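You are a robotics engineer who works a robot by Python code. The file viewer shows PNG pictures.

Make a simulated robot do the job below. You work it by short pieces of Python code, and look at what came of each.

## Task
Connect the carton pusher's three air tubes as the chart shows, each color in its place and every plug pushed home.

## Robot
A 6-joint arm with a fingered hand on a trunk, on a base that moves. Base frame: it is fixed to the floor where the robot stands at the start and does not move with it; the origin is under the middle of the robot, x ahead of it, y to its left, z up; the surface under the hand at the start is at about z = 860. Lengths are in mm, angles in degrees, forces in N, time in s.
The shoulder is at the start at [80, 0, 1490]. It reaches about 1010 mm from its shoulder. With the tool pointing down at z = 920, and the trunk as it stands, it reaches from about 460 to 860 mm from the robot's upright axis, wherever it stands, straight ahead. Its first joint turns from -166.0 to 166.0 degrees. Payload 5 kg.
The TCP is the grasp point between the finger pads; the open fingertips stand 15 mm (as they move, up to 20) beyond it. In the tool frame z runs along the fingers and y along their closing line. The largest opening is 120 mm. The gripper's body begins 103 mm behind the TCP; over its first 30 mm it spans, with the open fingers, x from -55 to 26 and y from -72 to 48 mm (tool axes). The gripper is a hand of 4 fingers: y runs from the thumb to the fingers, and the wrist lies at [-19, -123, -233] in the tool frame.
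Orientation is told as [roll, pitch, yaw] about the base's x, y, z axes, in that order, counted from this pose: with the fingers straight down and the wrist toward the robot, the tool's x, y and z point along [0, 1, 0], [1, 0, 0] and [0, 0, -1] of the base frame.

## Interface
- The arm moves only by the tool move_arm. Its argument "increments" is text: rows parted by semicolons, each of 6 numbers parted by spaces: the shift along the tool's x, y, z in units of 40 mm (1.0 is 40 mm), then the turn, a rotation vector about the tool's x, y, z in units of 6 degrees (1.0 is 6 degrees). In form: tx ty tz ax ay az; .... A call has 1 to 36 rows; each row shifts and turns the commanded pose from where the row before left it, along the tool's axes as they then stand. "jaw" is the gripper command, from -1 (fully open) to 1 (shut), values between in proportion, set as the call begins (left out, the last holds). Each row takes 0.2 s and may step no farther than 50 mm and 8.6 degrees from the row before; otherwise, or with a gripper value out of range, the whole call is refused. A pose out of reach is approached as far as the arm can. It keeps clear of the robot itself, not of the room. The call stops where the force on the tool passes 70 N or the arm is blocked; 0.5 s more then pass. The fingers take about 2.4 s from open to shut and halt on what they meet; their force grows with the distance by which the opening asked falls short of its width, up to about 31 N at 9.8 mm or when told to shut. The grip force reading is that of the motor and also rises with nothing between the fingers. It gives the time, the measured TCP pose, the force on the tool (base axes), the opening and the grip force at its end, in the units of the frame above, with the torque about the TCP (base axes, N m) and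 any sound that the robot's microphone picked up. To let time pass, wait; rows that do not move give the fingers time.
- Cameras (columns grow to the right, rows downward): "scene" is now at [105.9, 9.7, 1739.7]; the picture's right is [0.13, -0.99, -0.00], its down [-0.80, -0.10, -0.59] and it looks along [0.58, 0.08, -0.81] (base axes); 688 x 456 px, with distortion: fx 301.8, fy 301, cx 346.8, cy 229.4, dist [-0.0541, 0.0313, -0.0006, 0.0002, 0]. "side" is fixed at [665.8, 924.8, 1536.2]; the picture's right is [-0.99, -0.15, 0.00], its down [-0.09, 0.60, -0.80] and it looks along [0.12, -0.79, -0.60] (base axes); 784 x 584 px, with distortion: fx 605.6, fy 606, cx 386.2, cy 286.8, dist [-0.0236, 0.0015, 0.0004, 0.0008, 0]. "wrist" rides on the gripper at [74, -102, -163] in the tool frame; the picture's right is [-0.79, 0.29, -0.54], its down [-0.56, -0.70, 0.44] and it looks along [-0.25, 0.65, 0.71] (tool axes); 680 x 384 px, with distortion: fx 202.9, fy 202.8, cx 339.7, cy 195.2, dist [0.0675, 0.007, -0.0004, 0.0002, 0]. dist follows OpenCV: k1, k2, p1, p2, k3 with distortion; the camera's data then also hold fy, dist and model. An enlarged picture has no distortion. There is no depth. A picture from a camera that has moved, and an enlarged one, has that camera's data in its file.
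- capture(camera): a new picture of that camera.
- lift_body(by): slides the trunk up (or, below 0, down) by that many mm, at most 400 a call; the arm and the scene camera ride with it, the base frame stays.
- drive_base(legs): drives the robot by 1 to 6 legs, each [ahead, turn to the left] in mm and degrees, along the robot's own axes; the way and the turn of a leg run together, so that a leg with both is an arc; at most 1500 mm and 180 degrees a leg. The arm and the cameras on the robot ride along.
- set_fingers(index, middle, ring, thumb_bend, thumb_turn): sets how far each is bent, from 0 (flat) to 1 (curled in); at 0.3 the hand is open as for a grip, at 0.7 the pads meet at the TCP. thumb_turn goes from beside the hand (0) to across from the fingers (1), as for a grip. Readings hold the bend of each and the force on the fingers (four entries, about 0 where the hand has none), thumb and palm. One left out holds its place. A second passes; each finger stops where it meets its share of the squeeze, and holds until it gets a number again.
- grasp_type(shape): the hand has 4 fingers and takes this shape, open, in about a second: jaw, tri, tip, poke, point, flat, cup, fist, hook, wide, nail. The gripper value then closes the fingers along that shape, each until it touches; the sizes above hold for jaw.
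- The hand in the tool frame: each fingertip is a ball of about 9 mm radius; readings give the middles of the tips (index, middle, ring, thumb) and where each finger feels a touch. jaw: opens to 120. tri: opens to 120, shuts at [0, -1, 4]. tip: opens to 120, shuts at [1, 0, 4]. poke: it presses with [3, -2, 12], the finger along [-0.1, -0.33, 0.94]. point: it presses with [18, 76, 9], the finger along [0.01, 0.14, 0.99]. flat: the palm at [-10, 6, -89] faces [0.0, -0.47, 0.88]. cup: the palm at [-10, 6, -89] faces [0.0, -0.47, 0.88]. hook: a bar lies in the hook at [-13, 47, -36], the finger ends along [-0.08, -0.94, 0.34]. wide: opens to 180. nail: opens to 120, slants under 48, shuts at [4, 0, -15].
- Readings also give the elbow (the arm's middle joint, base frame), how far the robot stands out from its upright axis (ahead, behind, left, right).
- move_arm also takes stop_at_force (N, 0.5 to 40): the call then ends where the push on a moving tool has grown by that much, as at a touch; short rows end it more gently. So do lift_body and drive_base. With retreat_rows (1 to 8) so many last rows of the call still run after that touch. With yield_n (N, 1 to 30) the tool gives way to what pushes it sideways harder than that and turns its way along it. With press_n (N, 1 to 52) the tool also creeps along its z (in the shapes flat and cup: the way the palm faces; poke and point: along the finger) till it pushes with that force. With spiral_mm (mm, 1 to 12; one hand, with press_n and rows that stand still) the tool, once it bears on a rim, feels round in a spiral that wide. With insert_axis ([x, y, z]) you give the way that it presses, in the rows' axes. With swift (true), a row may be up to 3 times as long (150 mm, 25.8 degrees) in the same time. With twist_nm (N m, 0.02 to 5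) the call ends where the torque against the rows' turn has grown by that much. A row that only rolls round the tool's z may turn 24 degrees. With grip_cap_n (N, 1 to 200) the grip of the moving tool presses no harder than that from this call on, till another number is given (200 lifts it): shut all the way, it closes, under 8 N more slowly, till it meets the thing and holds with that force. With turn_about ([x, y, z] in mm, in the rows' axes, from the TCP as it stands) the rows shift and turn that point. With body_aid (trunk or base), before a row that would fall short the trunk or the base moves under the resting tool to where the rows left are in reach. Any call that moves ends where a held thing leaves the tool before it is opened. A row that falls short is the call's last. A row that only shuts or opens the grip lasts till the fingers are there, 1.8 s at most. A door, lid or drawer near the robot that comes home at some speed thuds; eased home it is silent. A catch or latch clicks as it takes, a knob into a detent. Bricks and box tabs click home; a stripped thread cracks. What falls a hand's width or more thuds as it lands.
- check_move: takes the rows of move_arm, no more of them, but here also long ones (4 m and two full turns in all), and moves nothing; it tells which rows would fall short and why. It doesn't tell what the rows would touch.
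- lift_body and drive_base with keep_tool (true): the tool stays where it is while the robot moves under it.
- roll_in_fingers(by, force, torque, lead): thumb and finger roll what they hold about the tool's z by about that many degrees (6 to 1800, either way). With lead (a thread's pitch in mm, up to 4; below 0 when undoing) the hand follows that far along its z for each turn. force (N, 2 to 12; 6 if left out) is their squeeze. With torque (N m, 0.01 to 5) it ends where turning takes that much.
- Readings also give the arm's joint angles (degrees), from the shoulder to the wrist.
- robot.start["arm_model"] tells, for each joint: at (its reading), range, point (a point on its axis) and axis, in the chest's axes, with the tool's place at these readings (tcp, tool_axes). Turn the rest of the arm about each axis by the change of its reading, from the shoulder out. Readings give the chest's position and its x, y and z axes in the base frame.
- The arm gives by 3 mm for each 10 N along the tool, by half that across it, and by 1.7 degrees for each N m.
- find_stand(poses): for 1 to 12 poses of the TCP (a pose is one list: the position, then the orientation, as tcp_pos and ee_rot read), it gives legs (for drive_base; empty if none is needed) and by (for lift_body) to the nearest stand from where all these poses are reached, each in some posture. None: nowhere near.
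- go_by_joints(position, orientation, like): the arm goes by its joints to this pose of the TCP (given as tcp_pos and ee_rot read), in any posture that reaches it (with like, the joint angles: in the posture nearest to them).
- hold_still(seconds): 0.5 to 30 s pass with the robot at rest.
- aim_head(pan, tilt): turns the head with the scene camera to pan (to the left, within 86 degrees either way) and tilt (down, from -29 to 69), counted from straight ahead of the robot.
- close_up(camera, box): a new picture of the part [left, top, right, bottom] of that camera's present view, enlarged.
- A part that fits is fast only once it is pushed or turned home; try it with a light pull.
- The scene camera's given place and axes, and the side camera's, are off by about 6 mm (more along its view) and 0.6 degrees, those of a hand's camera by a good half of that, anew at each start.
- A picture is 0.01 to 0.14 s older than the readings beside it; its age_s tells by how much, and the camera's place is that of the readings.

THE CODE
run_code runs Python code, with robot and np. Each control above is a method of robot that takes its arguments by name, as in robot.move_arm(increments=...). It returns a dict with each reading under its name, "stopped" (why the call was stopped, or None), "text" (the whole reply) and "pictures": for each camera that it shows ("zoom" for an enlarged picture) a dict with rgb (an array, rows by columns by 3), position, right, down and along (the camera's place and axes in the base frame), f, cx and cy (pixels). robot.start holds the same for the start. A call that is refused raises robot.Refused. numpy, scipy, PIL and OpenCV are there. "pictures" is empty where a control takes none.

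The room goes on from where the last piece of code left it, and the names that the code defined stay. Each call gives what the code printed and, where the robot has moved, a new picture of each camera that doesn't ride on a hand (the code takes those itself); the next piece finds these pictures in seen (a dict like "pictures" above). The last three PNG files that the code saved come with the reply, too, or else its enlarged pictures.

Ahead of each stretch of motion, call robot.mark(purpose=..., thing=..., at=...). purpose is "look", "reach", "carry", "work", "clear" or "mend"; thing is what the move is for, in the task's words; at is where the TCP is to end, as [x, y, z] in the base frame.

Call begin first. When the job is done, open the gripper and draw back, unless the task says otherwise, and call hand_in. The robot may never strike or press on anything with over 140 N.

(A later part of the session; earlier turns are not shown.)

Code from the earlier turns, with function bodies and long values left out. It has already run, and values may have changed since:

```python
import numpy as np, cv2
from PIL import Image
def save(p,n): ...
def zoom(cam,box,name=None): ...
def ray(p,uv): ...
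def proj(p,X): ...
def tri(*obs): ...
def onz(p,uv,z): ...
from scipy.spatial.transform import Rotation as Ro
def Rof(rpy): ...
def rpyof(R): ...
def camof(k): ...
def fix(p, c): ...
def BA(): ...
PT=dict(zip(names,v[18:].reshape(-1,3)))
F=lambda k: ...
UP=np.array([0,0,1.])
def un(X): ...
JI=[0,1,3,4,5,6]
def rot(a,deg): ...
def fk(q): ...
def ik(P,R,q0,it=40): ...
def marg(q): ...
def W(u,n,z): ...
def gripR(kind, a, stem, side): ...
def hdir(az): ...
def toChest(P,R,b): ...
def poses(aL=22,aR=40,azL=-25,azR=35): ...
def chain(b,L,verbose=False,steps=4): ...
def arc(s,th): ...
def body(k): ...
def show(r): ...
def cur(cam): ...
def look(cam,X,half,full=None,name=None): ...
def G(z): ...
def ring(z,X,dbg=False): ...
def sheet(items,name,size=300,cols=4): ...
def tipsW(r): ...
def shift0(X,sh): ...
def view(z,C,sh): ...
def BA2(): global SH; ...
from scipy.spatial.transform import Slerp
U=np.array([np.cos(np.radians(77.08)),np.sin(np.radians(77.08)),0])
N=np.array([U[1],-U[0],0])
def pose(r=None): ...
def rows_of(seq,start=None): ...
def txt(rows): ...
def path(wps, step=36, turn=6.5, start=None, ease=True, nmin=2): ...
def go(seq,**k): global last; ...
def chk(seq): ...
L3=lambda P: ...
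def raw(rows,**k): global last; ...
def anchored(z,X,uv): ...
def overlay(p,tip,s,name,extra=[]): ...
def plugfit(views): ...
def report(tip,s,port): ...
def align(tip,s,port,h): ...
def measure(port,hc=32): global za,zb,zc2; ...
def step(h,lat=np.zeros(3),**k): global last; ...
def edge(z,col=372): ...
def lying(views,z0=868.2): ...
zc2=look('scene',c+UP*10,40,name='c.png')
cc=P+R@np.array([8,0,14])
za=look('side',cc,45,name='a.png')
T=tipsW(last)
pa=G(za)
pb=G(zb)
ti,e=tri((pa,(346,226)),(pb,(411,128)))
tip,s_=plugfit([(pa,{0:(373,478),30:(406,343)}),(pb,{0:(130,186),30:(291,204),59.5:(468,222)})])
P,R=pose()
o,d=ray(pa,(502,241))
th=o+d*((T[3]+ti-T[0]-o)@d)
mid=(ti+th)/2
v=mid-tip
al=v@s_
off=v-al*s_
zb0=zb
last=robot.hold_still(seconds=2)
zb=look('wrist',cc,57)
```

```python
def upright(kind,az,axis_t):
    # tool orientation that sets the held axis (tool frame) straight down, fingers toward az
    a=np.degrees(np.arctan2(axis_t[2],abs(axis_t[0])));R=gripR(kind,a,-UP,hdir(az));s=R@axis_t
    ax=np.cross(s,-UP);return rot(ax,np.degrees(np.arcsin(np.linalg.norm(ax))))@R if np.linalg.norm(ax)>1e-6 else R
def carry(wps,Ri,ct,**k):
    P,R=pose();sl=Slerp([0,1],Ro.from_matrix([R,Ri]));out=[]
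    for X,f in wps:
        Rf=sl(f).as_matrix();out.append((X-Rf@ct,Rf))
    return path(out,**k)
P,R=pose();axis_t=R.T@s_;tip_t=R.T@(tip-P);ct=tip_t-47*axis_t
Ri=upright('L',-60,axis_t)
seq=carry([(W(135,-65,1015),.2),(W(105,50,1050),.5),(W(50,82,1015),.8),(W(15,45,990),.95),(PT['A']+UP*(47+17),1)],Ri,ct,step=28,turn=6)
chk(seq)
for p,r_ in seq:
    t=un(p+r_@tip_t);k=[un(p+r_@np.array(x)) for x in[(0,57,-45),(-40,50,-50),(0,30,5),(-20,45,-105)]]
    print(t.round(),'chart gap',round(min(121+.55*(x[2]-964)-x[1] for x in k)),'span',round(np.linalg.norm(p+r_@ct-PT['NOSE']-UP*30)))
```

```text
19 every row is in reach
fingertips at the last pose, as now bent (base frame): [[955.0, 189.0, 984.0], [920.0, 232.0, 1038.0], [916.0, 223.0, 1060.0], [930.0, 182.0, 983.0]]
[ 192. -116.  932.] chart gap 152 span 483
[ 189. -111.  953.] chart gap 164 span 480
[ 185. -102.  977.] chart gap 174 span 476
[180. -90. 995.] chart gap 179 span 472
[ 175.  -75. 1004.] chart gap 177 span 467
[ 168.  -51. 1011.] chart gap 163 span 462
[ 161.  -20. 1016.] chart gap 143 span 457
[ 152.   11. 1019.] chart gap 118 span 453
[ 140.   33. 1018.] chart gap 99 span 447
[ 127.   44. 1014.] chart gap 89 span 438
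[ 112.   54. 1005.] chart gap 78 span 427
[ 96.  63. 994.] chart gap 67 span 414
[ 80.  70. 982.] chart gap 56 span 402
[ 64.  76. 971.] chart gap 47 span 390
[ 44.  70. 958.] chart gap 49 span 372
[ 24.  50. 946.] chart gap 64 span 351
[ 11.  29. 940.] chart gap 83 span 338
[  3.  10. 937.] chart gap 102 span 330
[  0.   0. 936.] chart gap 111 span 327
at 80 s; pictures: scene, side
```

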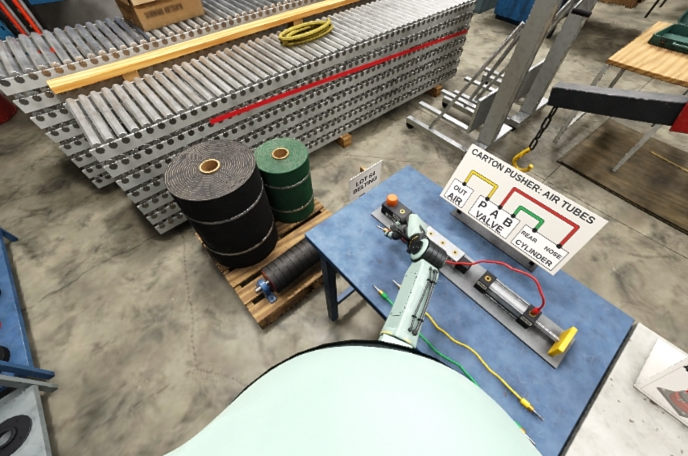

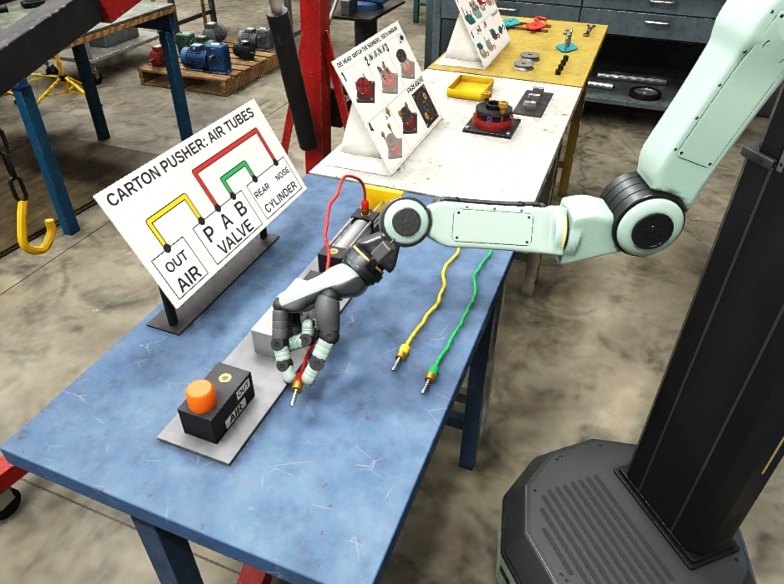

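```python
go(seq)
def measure3(port,hc=35,side=True):
    global za,zb,zc2
    cc=PT[port]+UP*hc
    zc2=look('scene',cc,22,name='c.png');zb=look('wrist',cc,57,name='b.png');za=look('side',cc,40,name='a.png' if side else None)
    print('port px side',proj(G(za),PT[port]),'scene',proj(G(zc2),PT[port]),'wrist',proj(G(zb),PT[port]))
measure3('A')
```

```text
err [81.66 70.79 66.94] [38.14  8.67 -3.48]
stopped stopped in row 12: the held thing left the tool; the commanded pose is now the measured one | time 82.7 | tcp_pos [1024.7, 257.9, 1055.0] | ee_rot [-12.9, -7.9, 7.7] | contact_force [0.1, 0.0, -1.0] | wrist_torque [-0.03, 0.03, 0.0] | finger_gap 1.1 | grip_force 2.9 | bend [0.69, 0.93, 0.95, 0.7, 1.0] | finger forces [0.0, 0.1, 0.0, 0.0, 0.1, 0.0] | fingertips [[2.3, 7.8, 5.0], [-11.6, -4.0, -56.0], [-32.6, -9.1, -65.9], [0.9, -10.2, 3.4]] | joint angles [10.8, 35.8, 0.0, 75.0, -18.4, -67.9, 6.2] | 
["joints allow a turn about the tool's z of: [70.0, -80.0]", 'heard: thud', 'stopped in row 12: the held thing left the tool; the commanded pose is now the measured one']
port px side [411.65 459.63] scene [304.04 323.04] wrist [227.86 267.15]
at 83 s; pictures: scene, side, c.png, b.png, a.png
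```

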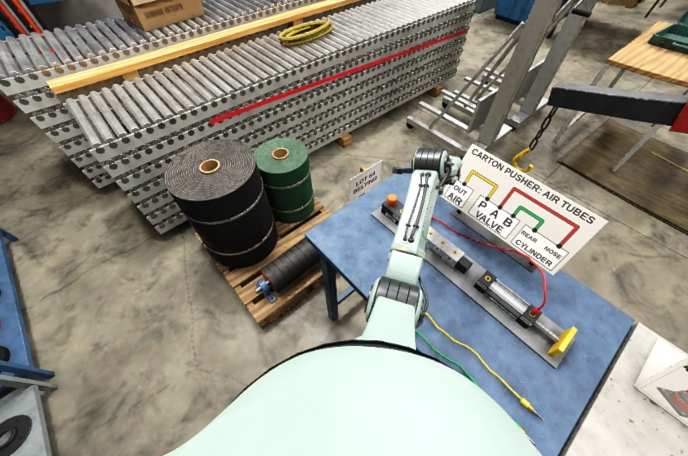

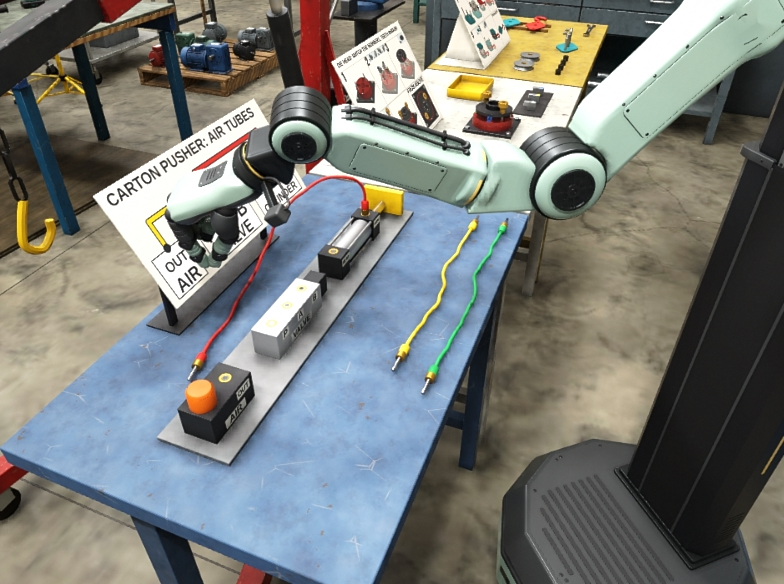

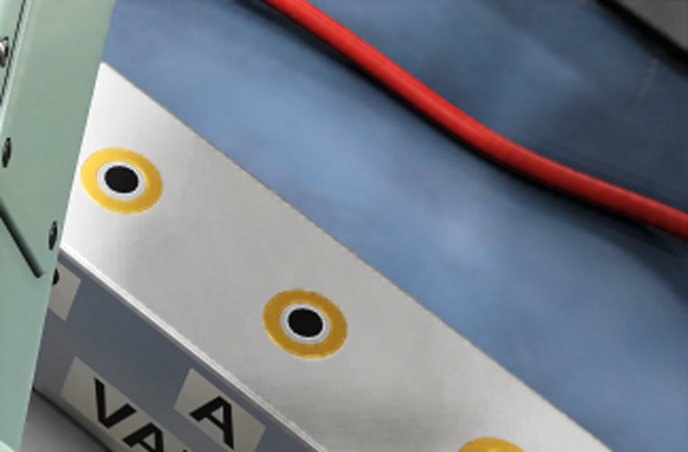

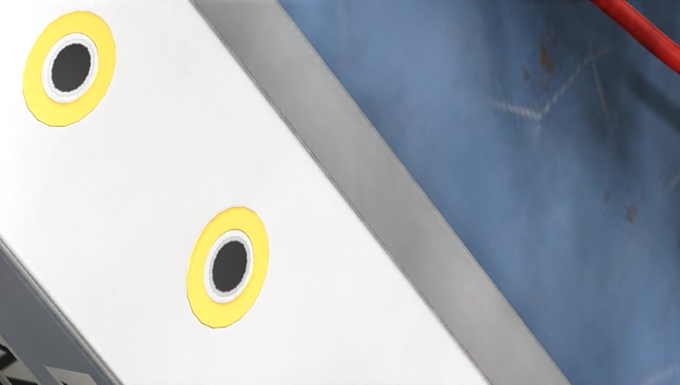

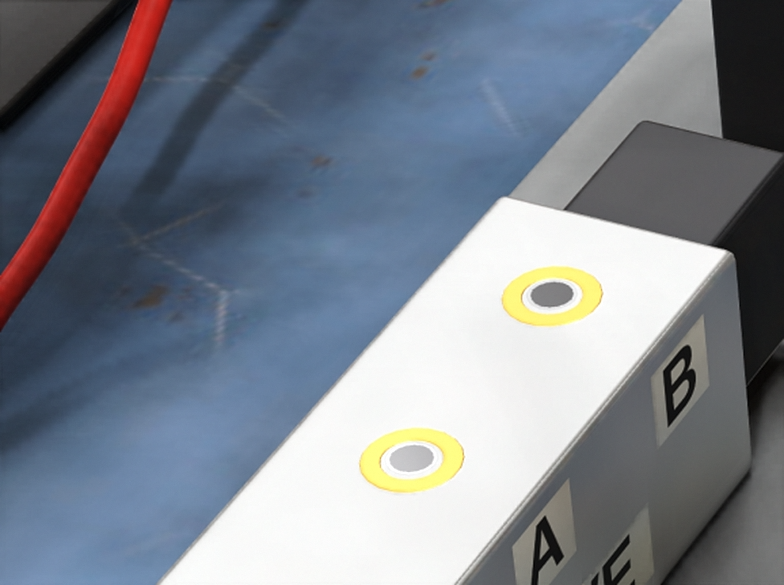

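```python
X=onz(fix(cur('side'),'side'),(197,365),868.5);print(un(X))
za=look('side',X,60,name='a.png');zb=look('wrist',X,70,name='b.png');zc2=look('scene',X,50,name='c.png')
```

```text
[133.65  93.2  868.5 ]
at 83 s; pictures: a.png, b.png, c.png
```

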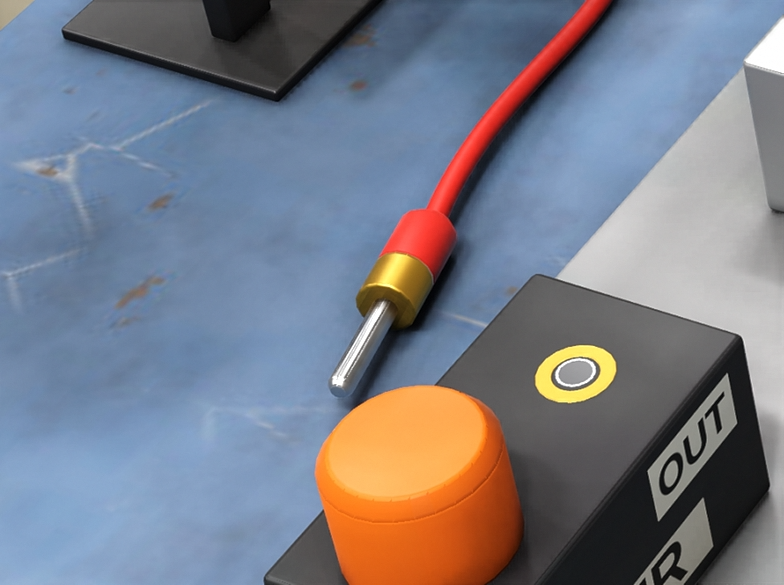

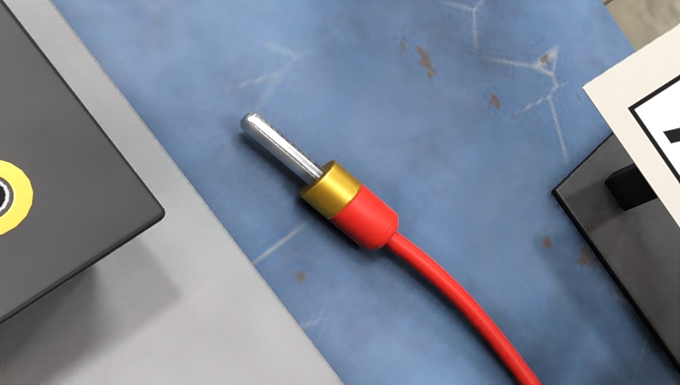

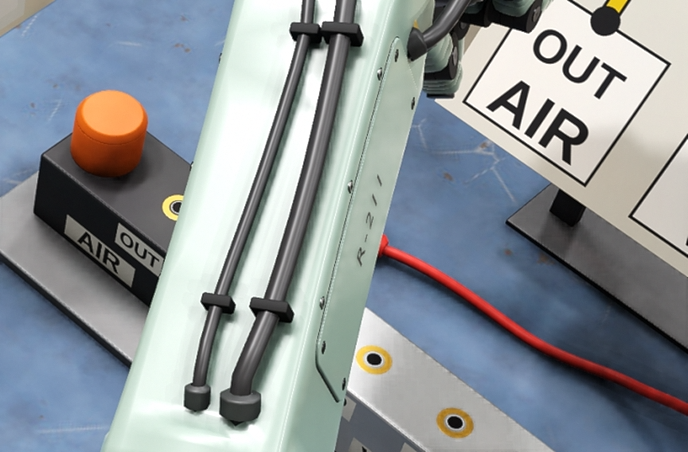

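```python
tipL,sL=lying([(G(za),{0:(338,389),30:(390,305),59.5:(437,222)}),(G(zb),{0:(245,119),59.5:(391,238)})]);print(un(tipL),sL@U,sL@N)
print('plate back edge',un(onz(G(zb),(250,262),868)),un(onz(G(zb),(343,384),868)))
print('chart base corner',tri((G(za),(277,96)),(G(zb),(553,192)),(G(zc2),(507,221))),un(tri((G(za),(277,96)),(G(zb),(553,192)),(G(zc2),(507,221)))[0]))
zc3=look('side',W(122,125,964),40,name='c.png')
zb3=zb
robot.mark(purpose='mend',thing="red tube's left plug, dropped behind the plate",at=L3(tipL-46*sL))
last=robot.grasp_type(shape='nail');show(last)
P,R=pose();za=look('side',P+R@np.array([0,0,-45]),90,name='a.png')
```

```text
res [ 0.1  0.5 -0.5 -0.4 -0.8 -0.2  0.6  0.8 -1.3  0.4]
[166.47  85.07 868.2 ] 0.9715073872703893 -0.23700927509078995
plate back edge [130.19  60.17 868.  ] [ 83.05  60.08 868.  ]
chart base corner (array([1129.87,  217.72,  862.47]), [0.4, 0.2, 0.2]) [ 79.07 170.76 862.47]
stopped None | time 84.2 | tcp_pos [1024.8, 257.9, 1054.9] | ee_rot [-12.8, -7.9, 7.7] | contact_force [-0.8, 0.3, -0.1] | wrist_torque [-0.01, 0.03, 0.01] | finger_gap 109.8 | grip_force 0.0 | bend [0.32, 0.93, 0.95, 0.33, 0.98] | finger forces [0.0, 0.1, 0.0, 0.1, 0.0, 0.0] | fingertips [[-0.2, 65.7, 3.9], [-10.8, -3.2, -55.7], [-32.6, -9.1, -65.9], [0.2, -65.4, 4.2]] | joint angles [10.9, 35.8, 0.0, 75.1, -18.3, -68.0, 6.2] |
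at 84 s; pictures: scene, side, c.png, a.png
```

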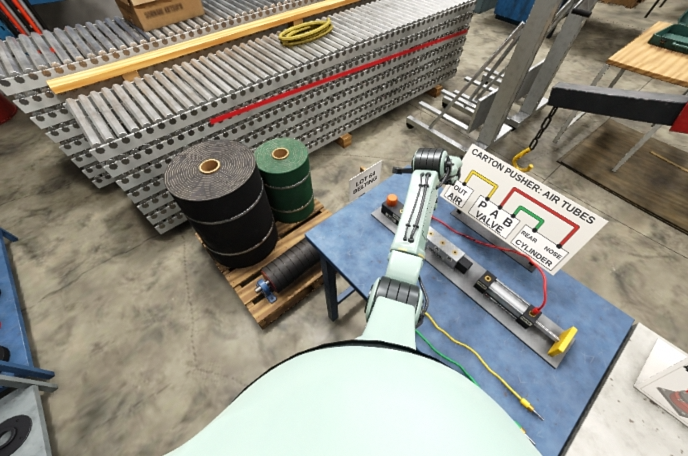

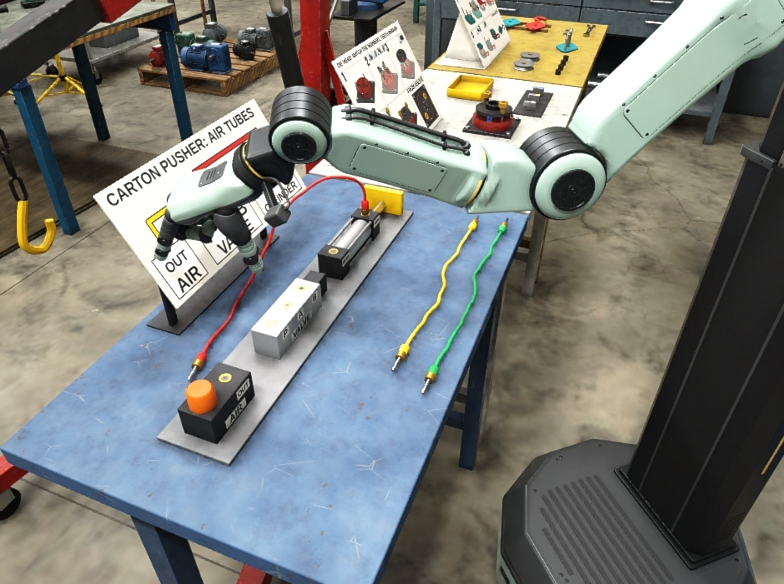

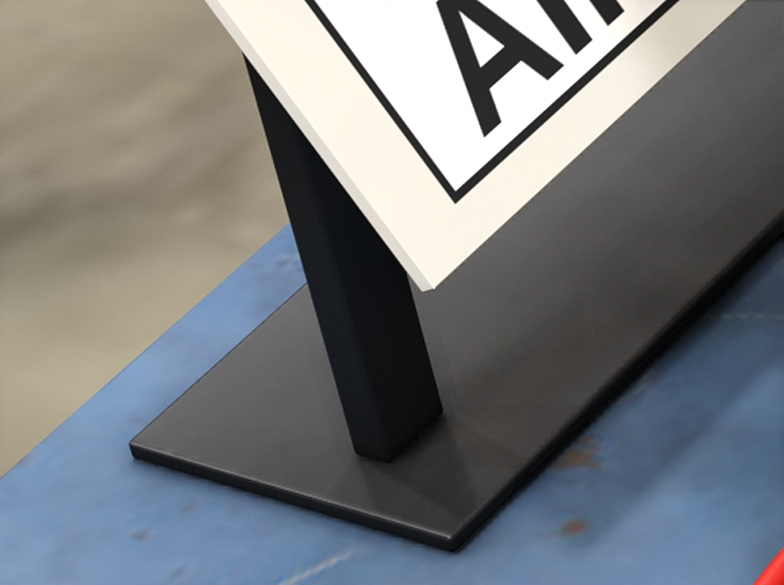

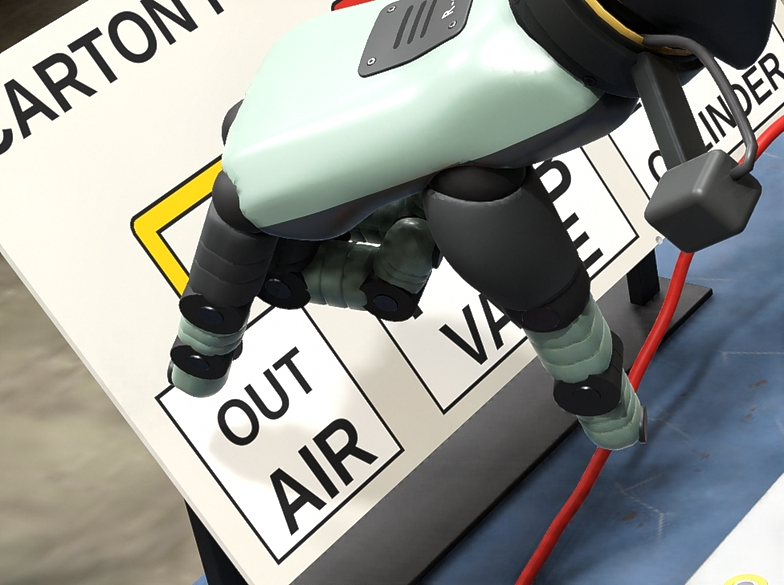

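```python
X,e=tri((G(zc3),(434,289)),(G(zb3),(583,88)),(G(zc2),(448,110)));print(un(X),e)
X,e=tri((G(zc3),(434,289)),(G(zb3),(583,88)));print(un(X),e);CH=un(X)
P,R=pose();pa=G(za)
def ontool(p,uv,x):
    o,d=ray(p,uv);o=R.T@(o-P);d=R.T@d;return o+d*(x-o[0])/d[0]
for nm,uv,x in[('idx MCP ball',(238,198),14),('idx MCP back',(215,195),14),('palm top front',(224,160),10),('mid MCP back',(221,125),-12),('idx PIP cap',(207,317),17),('idx DIP cap',(193,363),12),('mid PIP cap',(278,290),-2),('mid DIP cap',(382,305),-2),('back of hand',(275,62),-30),('cam',(700,205),74)]:
    print(nm,ontool(pa,uv,x))
```

```text
[115.65 124.17 958.95] [1.6, 3.1, 1.8]
[119.71 118.2  965.25] [0.3, 0.3]
idx MCP ball [ 14.    38.52 -92.76]
idx MCP back [ 14.    45.32 -92.76]
palm top front [  10.     42.22 -103.85]
mid MCP back [-12.    50.34 -96.86]
idx PIP cap [ 17.    54.28 -41.6 ]
idx DIP cap [ 12.    64.3  -13.29]
mid PIP cap [ -2.    37.93 -37.65]
mid DIP cap [ -2.     5.08 -36.87]
back of hand [ -30.     37.43 -108.97]
cam [  74.   -110.25 -173.09]
at 84 s; pictures: none, as the robot has not moved
```

```python
def capsule(a,b,r,n=4): return [(*(np.array(a)+(np.array(b)-np.array(a))*t),r) for t in np.linspace(0,1,n)]
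def handmodel(shape='nail',half=18):
    zt=-11 if shape=='nail' else 4
    S=[]
    S+=capsule((14,37,-93),(8,half+38,-42),12)+capsule((8,half+38,-42),(4,half+18,zt-6),11)+[(2,half,zt,9)]
    S+=capsule((-12,41,-97),(-12,38,-36),12)+capsule((-12,38,-36),(-12,3,-36),10)
    S+=capsule((-36,36,-100),(-37,32,-48),12)+capsule((-37,32,-48),(-35,0,-47),10)
    for x in(15,-5,-25,-44): S+=capsule((x,28,-100),(x*.8-5,-45,-148),16,6)
    S+=capsule((-19,-60,-155),(-19,-123,-233),42,4)
    S+=capsule((6,-35,-112),(4,-half-40,-58),19)+capsule((4,-half-40,-58),(1,-half-20,zt-8),13)+[(0,-half,zt,10)]
    S+=[(74,-108,-170,21)]+capsule((74,-108,-170),(10,-95,-195),9)
    return np.array(S)
def boxd(p,lo,hi): return np.linalg.norm(np.maximum(np.maximum(np.array(lo)-p,p-np.array(hi)),0),axis=1)
def clear(P,R,S,extra={}):
    w=P+S[:,:3]@R.T;d=w-PT['A']*[1,1,0];p=np.c_[d@U,d@N,d[:,2]];r=S[:,3];o={}
    o['air']=boxd(p,(154,-26,860),(256,26,919));o['valve']=boxd(p,(-112,-23,860),(76,23,919));o['cyl']=boxd(p,(-350,-25,860),(-150,25,919))
    o['pusher']=boxd(p,(-432,-42,860),(-415,42,933))
    o['knob']=np.hypot(np.maximum(np.hypot(p[:,0]-231,p[:,1])-21,0),np.maximum(p[:,2]-949,0))
    e=np.array([.48,.877]);q=p[:,1:]-[119,965];o['chart']=boxd(np.c_[p[:,0],q@e,q@[.877,-.48]],(-300,0,0),(121,200,5))
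    for k,(lo,hi) in extra.items(): o[k]=boxd(p,lo,hi)
    return {k:round(float((v-r).min()),1) for k,v in o.items()}
S=handmodel()
c=tipL-43*sL;print(un(c))
out=[]
for a in range(-50,41,5):
    for dy in(-10,-5,0,5,10):
        for ro in(-5,0,5):
            s2=rot(UP,dy)@sL;R2=rot(s2,ro)@gripR('L',a,s2,-UP);P2=c+UP*2-R2@np.array([1,0,-11])
            cl=clear(P2,R2,S);out.append((min(cl['air'],cl['knob'],cl['chart']),a,dy,ro,cl))
out.sort(key=lambda x:-x[0])
for o in out[:12]: print(o)
for o in out:
    if o[2]==0 and o[3]==0: print(o)
```

```text
[124.69  95.26 868.2 ]
(3.3, -30, 10, 5, {'air': 3.3, 'valve': 33.1, 'cyl': 252.6, 'pusher': 515.7, 'knob': 25.1, 'chart': 7.5})
(1.4, -30, 5, 5, {'air': 1.4, 'valve': 38.3, 'cyl': 255.7, 'pusher': 518.8, 'knob': 18.0, 'chart': 4.8})
(0.9, -30, 10, 0, {'air': 0.9, 'valve': 31.0, 'cyl': 252.2, 'pusher': 515.3, 'knob': 27.4, 'chart': 4.2})
(0.7, -30, 0, 5, {'air': 0.7, 'valve': 43.1, 'cyl': 258.8, 'pusher': 521.4, 'knob': 13.7, 'chart': 2.0})
(0.3, -30, 10, -5, {'air': 0.3, 'valve': 29.3, 'cyl': 252.0, 'pusher': 515.1, 'knob': 31.8, 'chart': 3.6})
(-0.1, -25, 10, 5, {'air': 8.8, 'valve': 30.5, 'cyl': 252.1, 'pusher': 515.1, 'knob': 33.1, 'chart': -0.1})
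(-2.1, -35, 10, 5, {'air': -2.1, 'valve': 35.7, 'cyl': 253.1, 'pusher': 516.2, 'knob': 20.0, 'chart': 15.4})
(-2.3, 40, -10, -5, {'air': 35.4, 'valve': 2.2, 'cyl': 103.5, 'pusher': 340.3, 'knob': 93.5, 'chart': -2.3})
(-2.5, -35, 0, 5, {'air': -2.5, 'valve': 43.4, 'cyl': 259.3, 'pusher': 522.6, 'knob': 6.4, 'chart': 10.2})
(-2.5, -30, -5, 5, {'air': -2.5, 'valve': 45.5, 'cyl': 262.0, 'pusher': 520.7, 'knob': 12.0, 'chart': -0.7})
(-2.5, -30, 5, 0, {'air': -2.5, 'valve': 36.5, 'cyl': 255.3, 'pusher': 518.5, 'knob': 18.2, 'chart': 2.0})
(-2.8, -25, 5, 5, {'air': 6.5, 'valve': 35.5, 'cyl': 255.1, 'pusher': 518.2, 'knob': 27.1, 'chart': -2.8})
(-4.3, -30, 0, 0, {'air': -4.3, 'valve': 42.1, 'cyl': 258.5, 'pusher': 519.9, 'knob': 11.1, 'chart': -0.3})
(-6.8, 40, 0, 0, {'air': 41.8, 'valve': 4.9, 'cyl': 100.2, 'pusher': 327.3, 'knob': 100.2, 'chart': -6.8})
(-7.7, -35, 0, 0, {'air': -7.7, 'valve': 42.9, 'cyl': 259.1, 'pusher': 522.4, 'knob': 7.5, 'chart': 8.2})
(-8.8, -25, 0, 0, {'air': 0.3, 'valve': 38.9, 'cyl': 257.9, 'pusher': 515.9, 'knob': 19.0, 'chart': -8.8})
(-9.2, -40, 0, 0, {'air': -9.2, 'valve': 43.2, 'cyl': 259.6, 'pusher': 522.9, 'knob': 9.9, 'chart': 16.5})
(-10.1, -45, 0, 0, {'air': -10.1, 'valve': 43.5, 'cyl': 260.1, 'pusher': 523.4, 'knob': -0.8, 'chart': 23.8})
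(-10.1, 35, 0, 0, {'air': 41.3, 'valve': 5.4, 'cyl': 118.6, 'pusher': 344.2, 'knob': 99.7, 'chart': -10.1})
(-11.5, 20, 0, 0, {'air': 39.2, 'valve': 10.2, 'cyl': 166.8, 'pusher': 399.0, 'knob': 97.9, 'chart': -11.5})
(-11.7, -50, 0, 0, {'air': -11.7, 'valve': 43.8, 'cyl': 260.5, 'pusher': 523.8, 'knob': -11.7, 'chart': 28.4})
(-12.3, -5, 0, 0, {'air': 18.9, 'valve': 25.2, 'cyl': 229.4, 'pusher': 482.8, 'knob': 60.4, 'chart': -12.3})
(-12.4, 30, 0, 0, {'air': 40.8, 'valve': 6.5, 'cyl': 135.4, 'pusher': 361.9, 'knob': 99.1, 'chart': -12.4})
(-12.5, 25, 0, 0, {'air': 40.2, 'valve': 8.1, 'cyl': 152.2, 'pusher': 380.3, 'knob': 98.5, 'chart': -12.5})
(-12.7, 15, 0, 0, {'air': 35.2, 'valve': 12.6, 'cyl': 181.2, 'pusher': 417.9, 'knob': 95.4, 'chart': -12.7})
(-13.8, 10, 0, 0, {'air': 31.1, 'valve': 15.5, 'cyl': 193.9, 'pusher': 436.8, 'knob': 91.4, 'chart': -13.8})
(-14.0, 0, 0, 0, {'air': 23.0, 'valve': 21.8, 'cyl': 217.7, 'pusher': 470.4, 'knob': 71.3, 'chart': -14.0})
(-14.5, -10, 0, 0, {'air': 14.9, 'valve': 28.6, 'cyl': 240.8, 'pusher': 495.0, 'knob': 49.7, 'chart': -14.5})
(-15.1, -15, 0, 0, {'air': 10.5, 'valve': 32.1, 'cyl': 251.3, 'pusher': 507.0, 'knob': 39.1, 'chart': -15.1})
(-16.0, -20, 0, 0, {'air': 5.3, 'valve': 35.5, 'cyl': 254.7, 'pusher': 512.1, 'knob': 28.7, 'chart': -16.0})
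(-16.0, 5, 0, 0, {'air': 27.1, 'valve': 18.5, 'cyl': 205.8, 'pusher': 455.1, 'knob': 82.3, 'chart': -16.0})
at 84 s; pictures: none, as the robot has not moved
```

```python
s2=rot(UP,8)@sL;Rg=rot(s2,4)@gripR('L',-30,s2,-UP);c=tipL-42*sL
Pg=c+UP*2-Rg@np.array([1,0,-11])
seq=path([(Pg+UP*70+U*8-N*15,Rg)],step=20,turn=4)
S=handmodel()
print([min(clear(p,r_,S).values()) for p,r_ in seq]);chk(seq)
go(seq,jaw=0.58,grip_cap_n=200)
P,R=pose();za=look('side',P+R@np.array([0,0,-45]),90,name='a.png');zb=look('wrist',P+R@np.array([0,0,-15]),70,name='b.png');zc2=look('scene',P+R@np.array([0,0,-45]),57,name='c.png')
```

```text
[65.0, 56.2, 44.6, 33.7, 24.2, 17.6, 13.5, 7.0, 5.3]
9 would fall short: row 8, 9 (row 8: the arm is stretched; short by 13.0 mm and 2.0 degrees; the last pose is in reach with the trunk moved by -50.0 mm; with body_aid the robot looks for a place from which the rows are in reach)
fingertips at the last pose, as now bent (base frame): [[1121.0, 295.0, 924.0], [1050.0, 304.0, 986.0], [1050.0, 290.0, 1005.0], [986.0, 274.0, 934.0]]
err [-4.79 -3.13 18.3 ] [ 2.9  -1.78 -0.12]
stopped None | time 86.7 | tcp_pos [1049.2, 281.7, 949.5] | ee_rot [-27.4, 1.8, 8.8] | contact_force [0.9, 0.2, 0.5] | wrist_torque [-0.01, -0.03, 0.0] | finger_gap 26.6 | grip_force 0.2 | bend [0.72, 0.93, 0.95, 0.48, 1.0] | finger forces [0.0, 0.0, 0.0, 0.0, 0.0, 0.0] | fingertips [[3.5, 20.8, -15.4], [-12.1, -5.3, -55.7], [-32.8, -8.4, -66.2], [3.5, -24.6, -17.2]] | joint angles [5.5, 57.4, 0.0, 16.0, -41.3, -48.5, 25.1] | 
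['out of reach, approached as far as the arm can: row 8 (row 8: the arm is stretched; short by 14.0 mm and 2.0 degrees)', "joints allow a turn about the tool's z of: [0.0, -20.0]"]
at 87 s; pictures: scene, side, a.png, b.png, c.png
```

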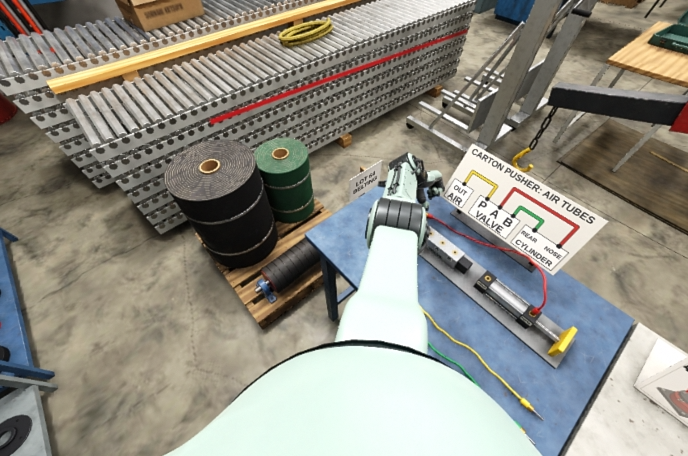

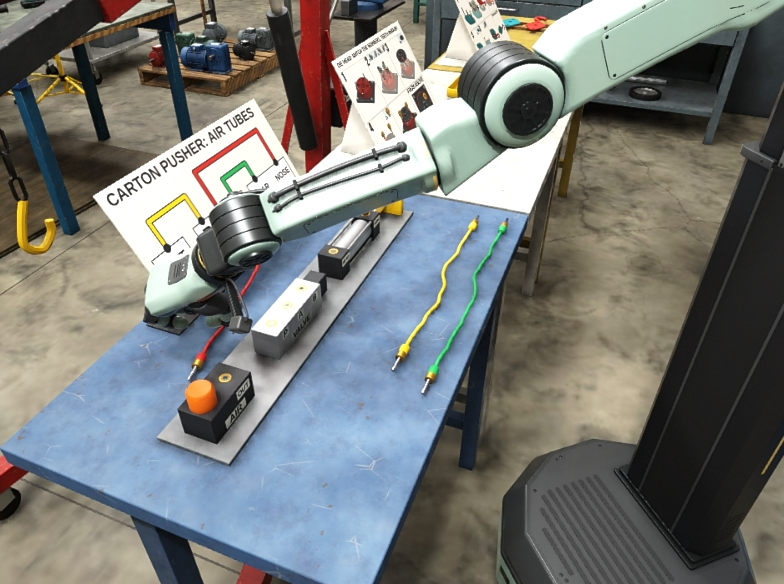

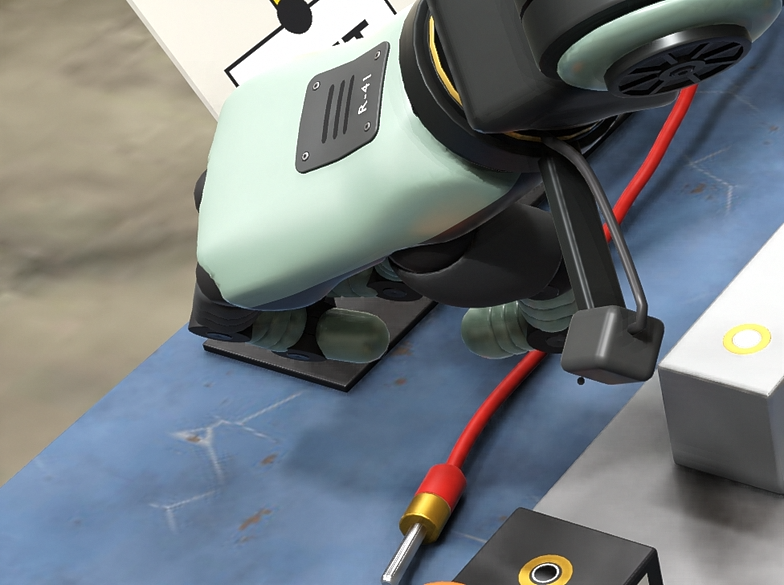

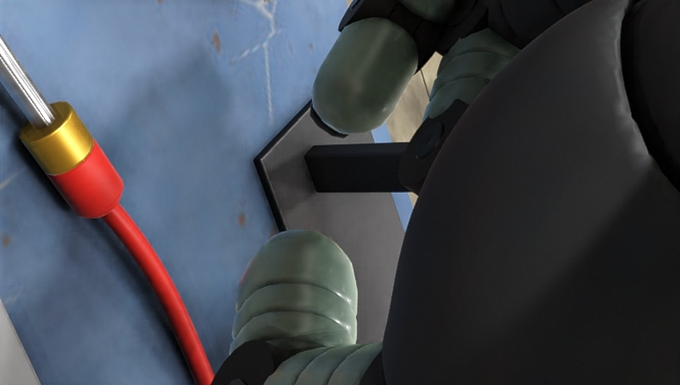

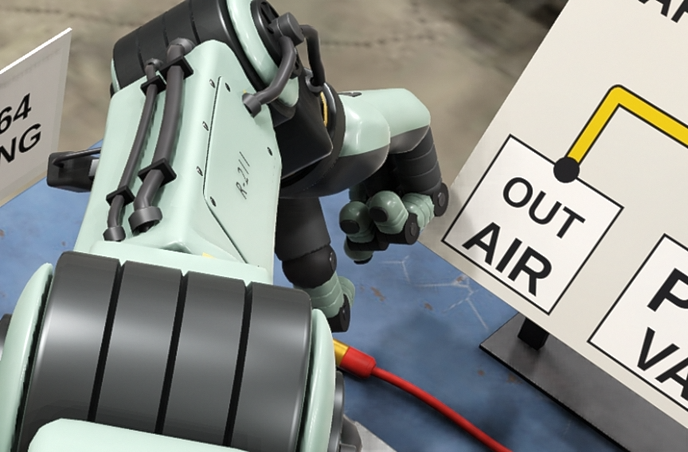

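```python
P,R=pose();zc2=look('scene',P+R@np.array([0,-10,-25]),24,name='c.png');za=look('side',P+R@np.array([0,-5,-20]),55,name='a.png');zb=look('wrist',P+R@np.array([0,-15,-20]),110,name='b.png')
for z in(zc2,za,zb): print([proj(G(z),t) for t in (tipsW(last)[0],tipsW(last)[3])],R.T@(G(z)['position']-P))
```

```text
[array([373.13, 177.5 ]), array([315.71, 290.82])] [-402.08 -775.3  -657.2 ]
[array([274.56, 319.92]), array([487.35, 311.97])] [ 351.08 -299.59 -837.62]
[array([353.41,  95.05]), array([313.24, 222.31])] [  73.61  -99.15 -165.97]
at 87 s; pictures: c.png, a.png, b.png
```

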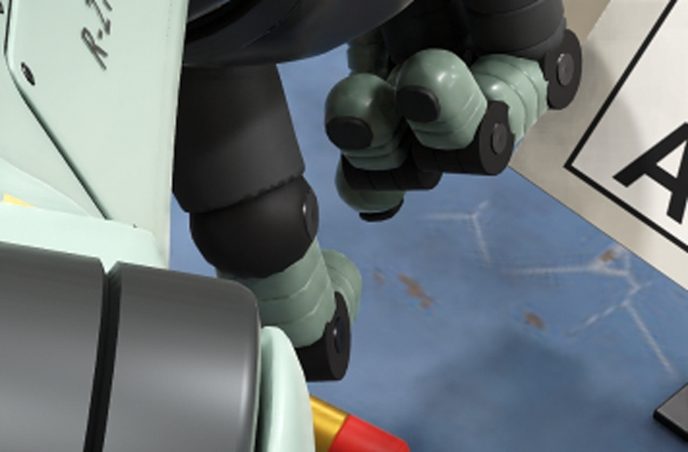

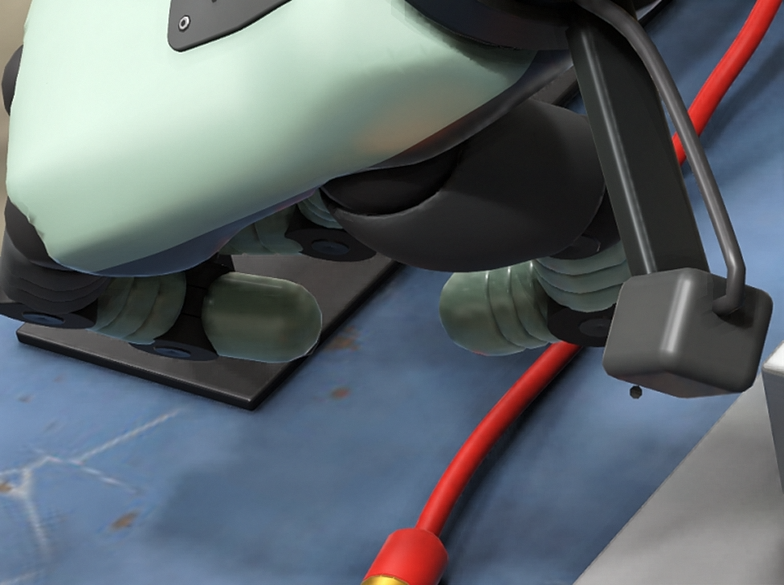

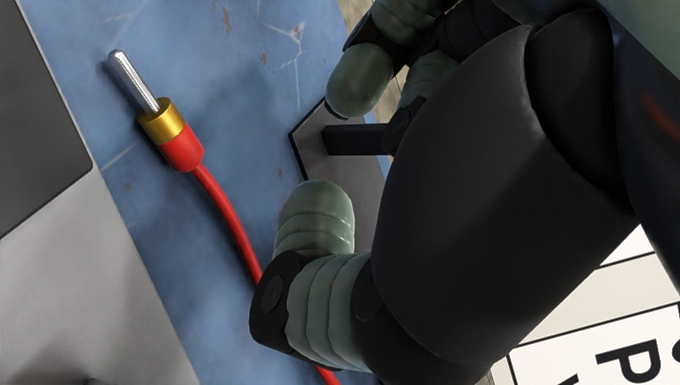

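```python
def tt(*o):
    X,e=tri(*[(G(z),uv) for z,uv in o]);return R.T@(X-P),e
print('thumb DIP cap +x',tt((za,(598,326)),(zb,(271,294))))
print('thumb tip',tt((za,(481,312)),(zb,(317,218))))
print('thumb MCP cap +x',tt((za,(583,245)),(zb,(364,312))))
print('idx DIP cap +x',tt((za,(174,351)),(zb,(352,27))))
print('idx tip',tt((za,(283,319)),(zb,(353,90)),(zc2,(368,183))))
print('idx PIP cap',ontool(G(za),(38,318),17))
print('thumb DIP cap -x',ontool(G(zc2),(338,338),-8),'thumb MCP cap -x',ontool(G(zc2),(310,212),-10))
print('ring PIP cap -x',ontool(G(zc2),(564,68),-48),'ring DIP cap',ontool(G(zc2),(497,137),-44))
print('idx nail edge',ontool(G(zb),(334,113),3.5))
```

```text
thumb DIP cap +x (array([ 18.43, -55.68, -42.21]), [0.7, 0.7])
thumb tip (array([  4.15, -24.04, -19.4 ]), [0.2, 0.2])
thumb MCP cap +x (array([  7.52, -56.31, -59.7 ]), [0.2, 0.2])
idx DIP cap +x (array([ 14.32,  37.69, -23.2 ]), [0.9, 0.9])
idx tip (array([  4.28,  19.58, -16.12]), [1.0, 1.9, 1.1])
idx PIP cap [ 17.    55.03 -50.95]
thumb DIP cap -x [ -8.   -42.66 -17.71] thumb MCP cap -x [-10.   -40.61 -55.08]
ring PIP cap -x [-48.    28.52 -41.19] ring DIP cap [-44.    -7.86 -49.65]
idx nail edge [ 3.5  17.83 -5.68]
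at 87 s; pictures: none, as the robot has not moved
```

```python
def handmodel(shape='tip',half=21):
    S=[]
    if shape=='tip':
        S+=capsule((14,37,-93),(7,half+22,-42),12)+capsule((7,half+22,-42),(4,half+11,-13),11.5)+[(2,half,4,9)]
        S+=capsule((6,-30,-108),(1,-half-26,-50),17)+capsule((1,-half-26,-50),(0,-half-15,-17),13)+[(0,-half,3,10)]
    else:
        S+=capsule((14,37,-93),(7,half+33,-50),12)+capsule((7,half+33,-50),(4,half+18,-23),11.5)+[(3.5,half,-15,9)]
        S+=capsule((6,-30,-108),(1,-half-28,-56),17)+capsule((1,-half-28,-56),(2,-half-25,-21),13)+[(3.5,-half,-17,10)]
    S+=capsule((-12,41,-97),(-12,36,-36),12)+capsule((-12,36,-36),(-12,3,-36),10)
    S+=capsule((-36,36,-100),(-38,30,-45),12)+capsule((-38,30,-45),(-35,-4,-48),10)
    for x in(14,-5,-25,-43): S+=capsule((x,28,-100),(x*.8-5,-45,-148),16,6)
    S+=capsule((-19,-65,-160),(-19,-123,-233),42,4)
    S+=[(74,-108,-170,21)]+capsule((74,-108,-170),(10,-95,-195),9)
    return np.array(S)
S=handmodel();c=tipL-44*sL
out=[]
for a in range(-60,56,5):
    for dy in(-10,-5,0,5,10):
        for ro in(-8,-4,0,4):
            s2=rot(UP,dy)@sL;R2=rot(s2,ro)@gripR('L',a,s2,-UP);P2=c+UP*4-R2@np.array([1,0,4])
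            cl=clear(P2,R2,S);out.append((min(cl['air'],cl['knob'],cl['chart'],cl['valve']),a,dy,ro,cl))
out.sort(key=lambda x:-x[0])
for o in out[:12]: print(o)
print()
for o in out:
    if o[2]==0 and o[3]==0 and o[0]>-8: print(o)
R2=rot(sL,4)@gripR('L',0,sL,-UP);print('ro>0 moves index z by',(R2@[0,20,0])[2])
```

```text
(12.5, -30, 10, 4, {'air': 12.5, 'valve': 42.1, 'cyl': 257.9, 'pusher': 520.9, 'knob': 36.4, 'chart': 12.5})
(10.2, -30, 5, 4, {'air': 10.2, 'valve': 45.6, 'cyl': 260.9, 'pusher': 522.8, 'knob': 30.8, 'chart': 10.8})
(8.6, -30, 10, 0, {'air': 8.7, 'valve': 39.7, 'cyl': 257.2, 'pusher': 520.3, 'knob': 36.8, 'chart': 8.6})
(8.4, -30, 0, 4, {'air': 8.4, 'valve': 48.1, 'cyl': 263.1, 'pusher': 524.5, 'knob': 27.5, 'chart': 8.7})
(7.1, -35, 10, 4, {'air': 7.1, 'valve': 44.0, 'cyl': 259.2, 'pusher': 521.2, 'knob': 29.6, 'chart': 17.1})
(6.9, -35, -10, 4, {'air': 6.9, 'valve': 54.8, 'cyl': 266.6, 'pusher': 528.1, 'knob': 20.2, 'chart': 9.8})
(6.8, -30, 5, 0, {'air': 8.2, 'valve': 44.3, 'cyl': 260.3, 'pusher': 522.7, 'knob': 29.5, 'chart': 6.8})
(6.5, -35, 5, 4, {'air': 6.5, 'valve': 46.4, 'cyl': 261.6, 'pusher': 522.9, 'knob': 23.2, 'chart': 15.1})
(6.3, -40, -10, 4, {'air': 6.3, 'valve': 55.9, 'cyl': 266.7, 'pusher': 528.2, 'knob': 18.0, 'chart': 14.6})
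(5.9, -45, -10, 4, {'air': 5.9, 'valve': 57.0, 'cyl': 266.9, 'pusher': 528.4, 'knob': 17.1, 'chart': 20.3})
(5.9, -30, -5, 4, {'air': 7.7, 'valve': 50.7, 'cyl': 264.8, 'pusher': 526.2, 'knob': 26.3, 'chart': 5.9})
(5.5, -30, 10, -4, {'air': 5.5, 'valve': 37.6, 'cyl': 256.5, 'pusher': 519.8, 'knob': 38.6, 'chart': 6.0})

(5.1, -30, 0, 0, {'air': 6.1, 'valve': 47.0, 'cyl': 263.0, 'pusher': 524.4, 'knob': 24.5, 'chart': 5.1})
(3.0, -35, 0, 0, {'air': 3.0, 'valve': 48.0, 'cyl': 263.1, 'pusher': 524.5, 'knob': 18.3, 'chart': 9.9})
(0.4, -40, 0, 0, {'air': 0.4, 'valve': 49.0, 'cyl': 263.3, 'pusher': 524.7, 'knob': 16.9, 'chart': 15.7})
(-0.8, -25, 0, 0, {'air': 9.7, 'valve': 45.6, 'cyl': 261.8, 'pusher': 520.0, 'knob': 33.5, 'chart': -0.8})
(-1.6, -45, 0, 0, {'air': -1.6, 'valve': 50.0, 'cyl': 263.4, 'pusher': 524.8, 'knob': 11.5, 'chart': 20.7})
(-2.7, 55, 0, 0, {'air': 51.5, 'valve': 11.7, 'cyl': 43.5, 'pusher': 273.3, 'knob': 105.4, 'chart': -2.7})
(-2.9, -50, 0, 0, {'air': -2.9, 'valve': 50.9, 'cyl': 263.5, 'pusher': 524.9, 'knob': 1.1, 'chart': 24.4})
ro>0 moves index z by -1.395129474882506
at 87 s; pictures: none, as the robot has not moved
```

```python
def base(zb=None):
    return [221.,55.,28.07,zb or last['chest position'][2]]
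def qnow(): return np.array(last['joint angles'])[JI]
def ikseq(seq,zb=None,q=None):
    q=qnow() if q is None else q;out=[]
    for p,r_ in seq:
        q,e=ik(*toChest(p,r_,base(zb)),q);out.append((q.round(),round(e,1)))
    return out
s2=rot(UP,6)@sL;Rg=gripR('L',-33,s2,-UP);Pg=c+UP*4-Rg@np.array([1,0,4])
print(clear(Pg,Rg,S),last['chest position'])
for zb_ in(1420,1400,1380,1360): print(zb_,ikseq([pose(),(Pg,Rg)],zb_,np.array([5,45,40,-41,-48,25.])))
b=base(1390);chain(b,poses(30,45,-50,60),True,6)
```

```text
{'air': 5.3, 'valve': 44.5, 'cyl': 260.6, 'pusher': 522.4, 'knob': 26.9, 'chart': 10.1} [223.4, 55.2, 1490.3]
1420 [(array([  6.,  51.,  42., -33., -64.,  11.]), np.float64(0.0)), (array([  4.,  68.,  -8., -55., -41.,  41.]), np.float64(27.7))]
1400 [(array([  6.,  51.,  46., -33., -67.,   9.]), np.float64(0.1)), (array([  4.,  67.,  -3., -53., -44.,  37.]), np.float64(20.6))]
1380 [(array([  6.,  51.,  49., -32., -69.,   7.]), np.float64(0.1)), (array([  4.,  63.,   8., -49., -50.,  31.]), np.float64(21.2))]
1360 [(array([  6.,  51.,  51., -31., -72.,   6.]), np.float64(0.1)), (array([  4.,  64.,   9., -49., -51.,  30.]), np.float64(1.2))]
rR pick [ 27.   2. 105. -46. -75.  -3.] margin 7 jump 14 min|j6| 75
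rR ins [ 65.  14.  99.  33. -67.  22.] margin 28 jump 14 min|j6| 67
rL pick [  4.  15.  91.  -3. -60.  47.] margin 33 jump 12 min|j6| 60
rL ins [  4.  18.  90. -49. -61. -20.] margin 34 jump 13 min|j6| 61
yL pick [ 26.  -9. 119.  15. -66.  25.] margin 25 jump 12 min|j6| 66
yL ins [ -9.  38.  57. -61. -64.   1.] margin 27 jump 22 min|j6| 64
yR pick [  5.   5. 102. -54. -91.  11.] margin 24 jump 15 min|j6| 73
yR ins [ 17.  14.  99. -10. -58.  71.] margin 20 jump 16 min|j6| 58
gL pick [ 16. -16. 125.   7. -64.  34.] margin 21 jump 9 min|j6| 64
gL ins [  9.  14.  95. -44. -59. -25.] margin 20 jump 14 min|j6| 59
gR pick [ 39. -15. 122. -40. -67. -11.] margin 23 jump 10 min|j6| 66
gR ins [ 46.   9. 106.  17. -62.  40.] margin 18 jump 14 min|j6| 62
at 87 s; pictures: none, as the robot has not moved
```

```python
Rs=gripR('L',-33,rot(UP,8)@U,-UP);Ps=W(150,-118,873)
Rl=gripR('L',30,rot(UP,8)@U,-UP)
for zb_ in(1330,1310,1290,1270):
    print(zb_)
    for q,e in ikseq([pose(),(Pg,Rg),(Ps,Rs),(Ps,Rl),(PT['A']+UP*20,gripR('L',30,-UP,hdir(-60)))],zb_,np.array([5,45,40,-41,-48,25.])):
        ps=fk(q)[2];b=base(zb_);print('  ',q,e,'elbow',un(rot(UP,b[2])@ps[2]+[b[0],b[1],b[3]]).round())
```

```text
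1330
   [  6.  52.  55. -31. -76.   3.] 0.1 elbow [ -33. -336. 1110.]
   [  4.  57.  30. -43. -61.  18.] 0.1 elbow [ -12. -329. 1141.]
   [-11.  34.  73. -47. -95.  24.] 0.0 elbow [ -25. -459. 1014.]
   [ 11.  14. 102.   9. -71.  33.] 0.1 elbow [-162. -501.  944.]
   [  2.  25.  88. -54. -73. -16.] 0.2 elbow [-100. -457.  978.]
1310
   [  6.  53.  56. -30. -78.   2.] 0.0 elbow [ -30. -333. 1096.]
   [  4.  56.  35. -41. -64.  15.] 0.0 elbow [ -14. -332. 1115.]
   [-11.  35.  75. -47. -97.  21.] 0.0 elbow [ -21. -455.  999.]
   [ 11.  16. 105.   9. -75.  34.] 0.0 elbow [-155. -489.  929.]
   [  2.  26.  90. -54. -75. -19.] 0.2 elbow [ -96. -453.  961.]
1290
   [  6.  54.  58. -30. -80.   1.] 0.0 elbow [ -28. -330. 1082.]
   [  4.  55.  40. -40. -67.  12.] 0.0 elbow [ -16. -334. 1088.]
   [-11.  36.  77. -48. -98.  19.] 0.0 elbow [ -17. -452.  984.]
   [ 11.  17. 107.   8. -78.  34.] 0.0 elbow [-152. -483.  912.]
   [  2.  27.  92. -53. -76. -21.] 0.0 elbow [ -92. -448.  945.]
1270
   [  6.  55.  59. -30. -82.  -0.] 0.0 elbow [ -26. -327. 1068.]
   [  4.  55.  43. -39. -70.  10.] 0.0 elbow [ -16. -334. 1068.]
   [ -11.   37.   79.  -48. -100.   17.] 0.0 elbow [ -13. -449.  968.]
   [ 11.  18. 108.   8. -81.  35.] 0.0 elbow [-149. -478.  895.]
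   [  2.  28.  94. -52. -78. -23.] 0.0 elbow [ -88. -443.  929.]
at 87 s; pictures: none, as the robot has not moved
```

```python
P,R=pose();print(clear(P,R,handmodel('tip',60)))
last=robot.lift_body(by=-160,keep_tool=True);show(last)
last=robot.grasp_type(shape='tip');show(last)
P,R=pose()
seq=path([(Pg+UP*48-N*4,Rg)],step=8,turn=2,nmin=8)
print([min(clear(p,r_,S).values()) for p,r_ in seq]);chk(seq)
```

```text
{'air': 51.7, 'valve': 28.1, 'cyl': 241.6, 'pusher': 505.1, 'knob': 84.0, 'chart': 13.7}
stopped None | time 89.5 | tcp_pos [1048.4, 282.6, 949.9] | ee_rot [-27.3, 2.0, 9.0] | contact_force [-0.8, -0.6, -0.5] | wrist_torque [0.0, 0.02, -0.02] | finger_gap 24.9 | grip_force 0.1 | bend [0.71, 0.93, 0.95, 0.48, 1.0] | finger forces [0.0, 0.0, 0.0, 0.1, 0.0, 0.0] | fingertips [[4.2, 21.7, -15.9], [-10.8, -5.0, -54.9], [-33.1, -7.5, -64.3], [3.3, -22.2, -16.9]] | joint angles [5.6, 51.4, 0.0, 55.5, -30.6, -76.1, 3.1] | 
stopped None | time 90.4 | tcp_pos [1050.5, 281.7, 950.3] | ee_rot [-27.3, 2.0, 8.9] | contact_force [0.4, -0.6, 0.4] | wrist_torque [0.0, 0.01, -0.02] | finger_gap 107.2 | grip_force 0.1 | bend [0.32, 0.93, 0.95, 0.34, 0.98] | finger forces [0.0, 0.0, 0.0, 0.0, 0.0, 0.0] | fingertips [[-0.3, 66.5, 2.8], [-10.8, -5.0, -54.9], [-33.1, -7.5, -64.3], [1.0, -68.9, 3.2]] | joint angles [5.6, 51.4, 0.0, 55.4, -30.6, -76.0, 3.1] | 
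[11.8, 9.6, 6.8, 4.1, 1.5, -0.8, -2.1, -2.7]
8 every row is in reach
fingertips at the last pose, as now bent (base frame): [[1129.0, 287.0, 921.0], [1053.0, 301.0, 976.0], [1052.0, 287.0, 996.0], [992.0, 272.0, 922.0]]
at 91 s; pictures: scene, side
```

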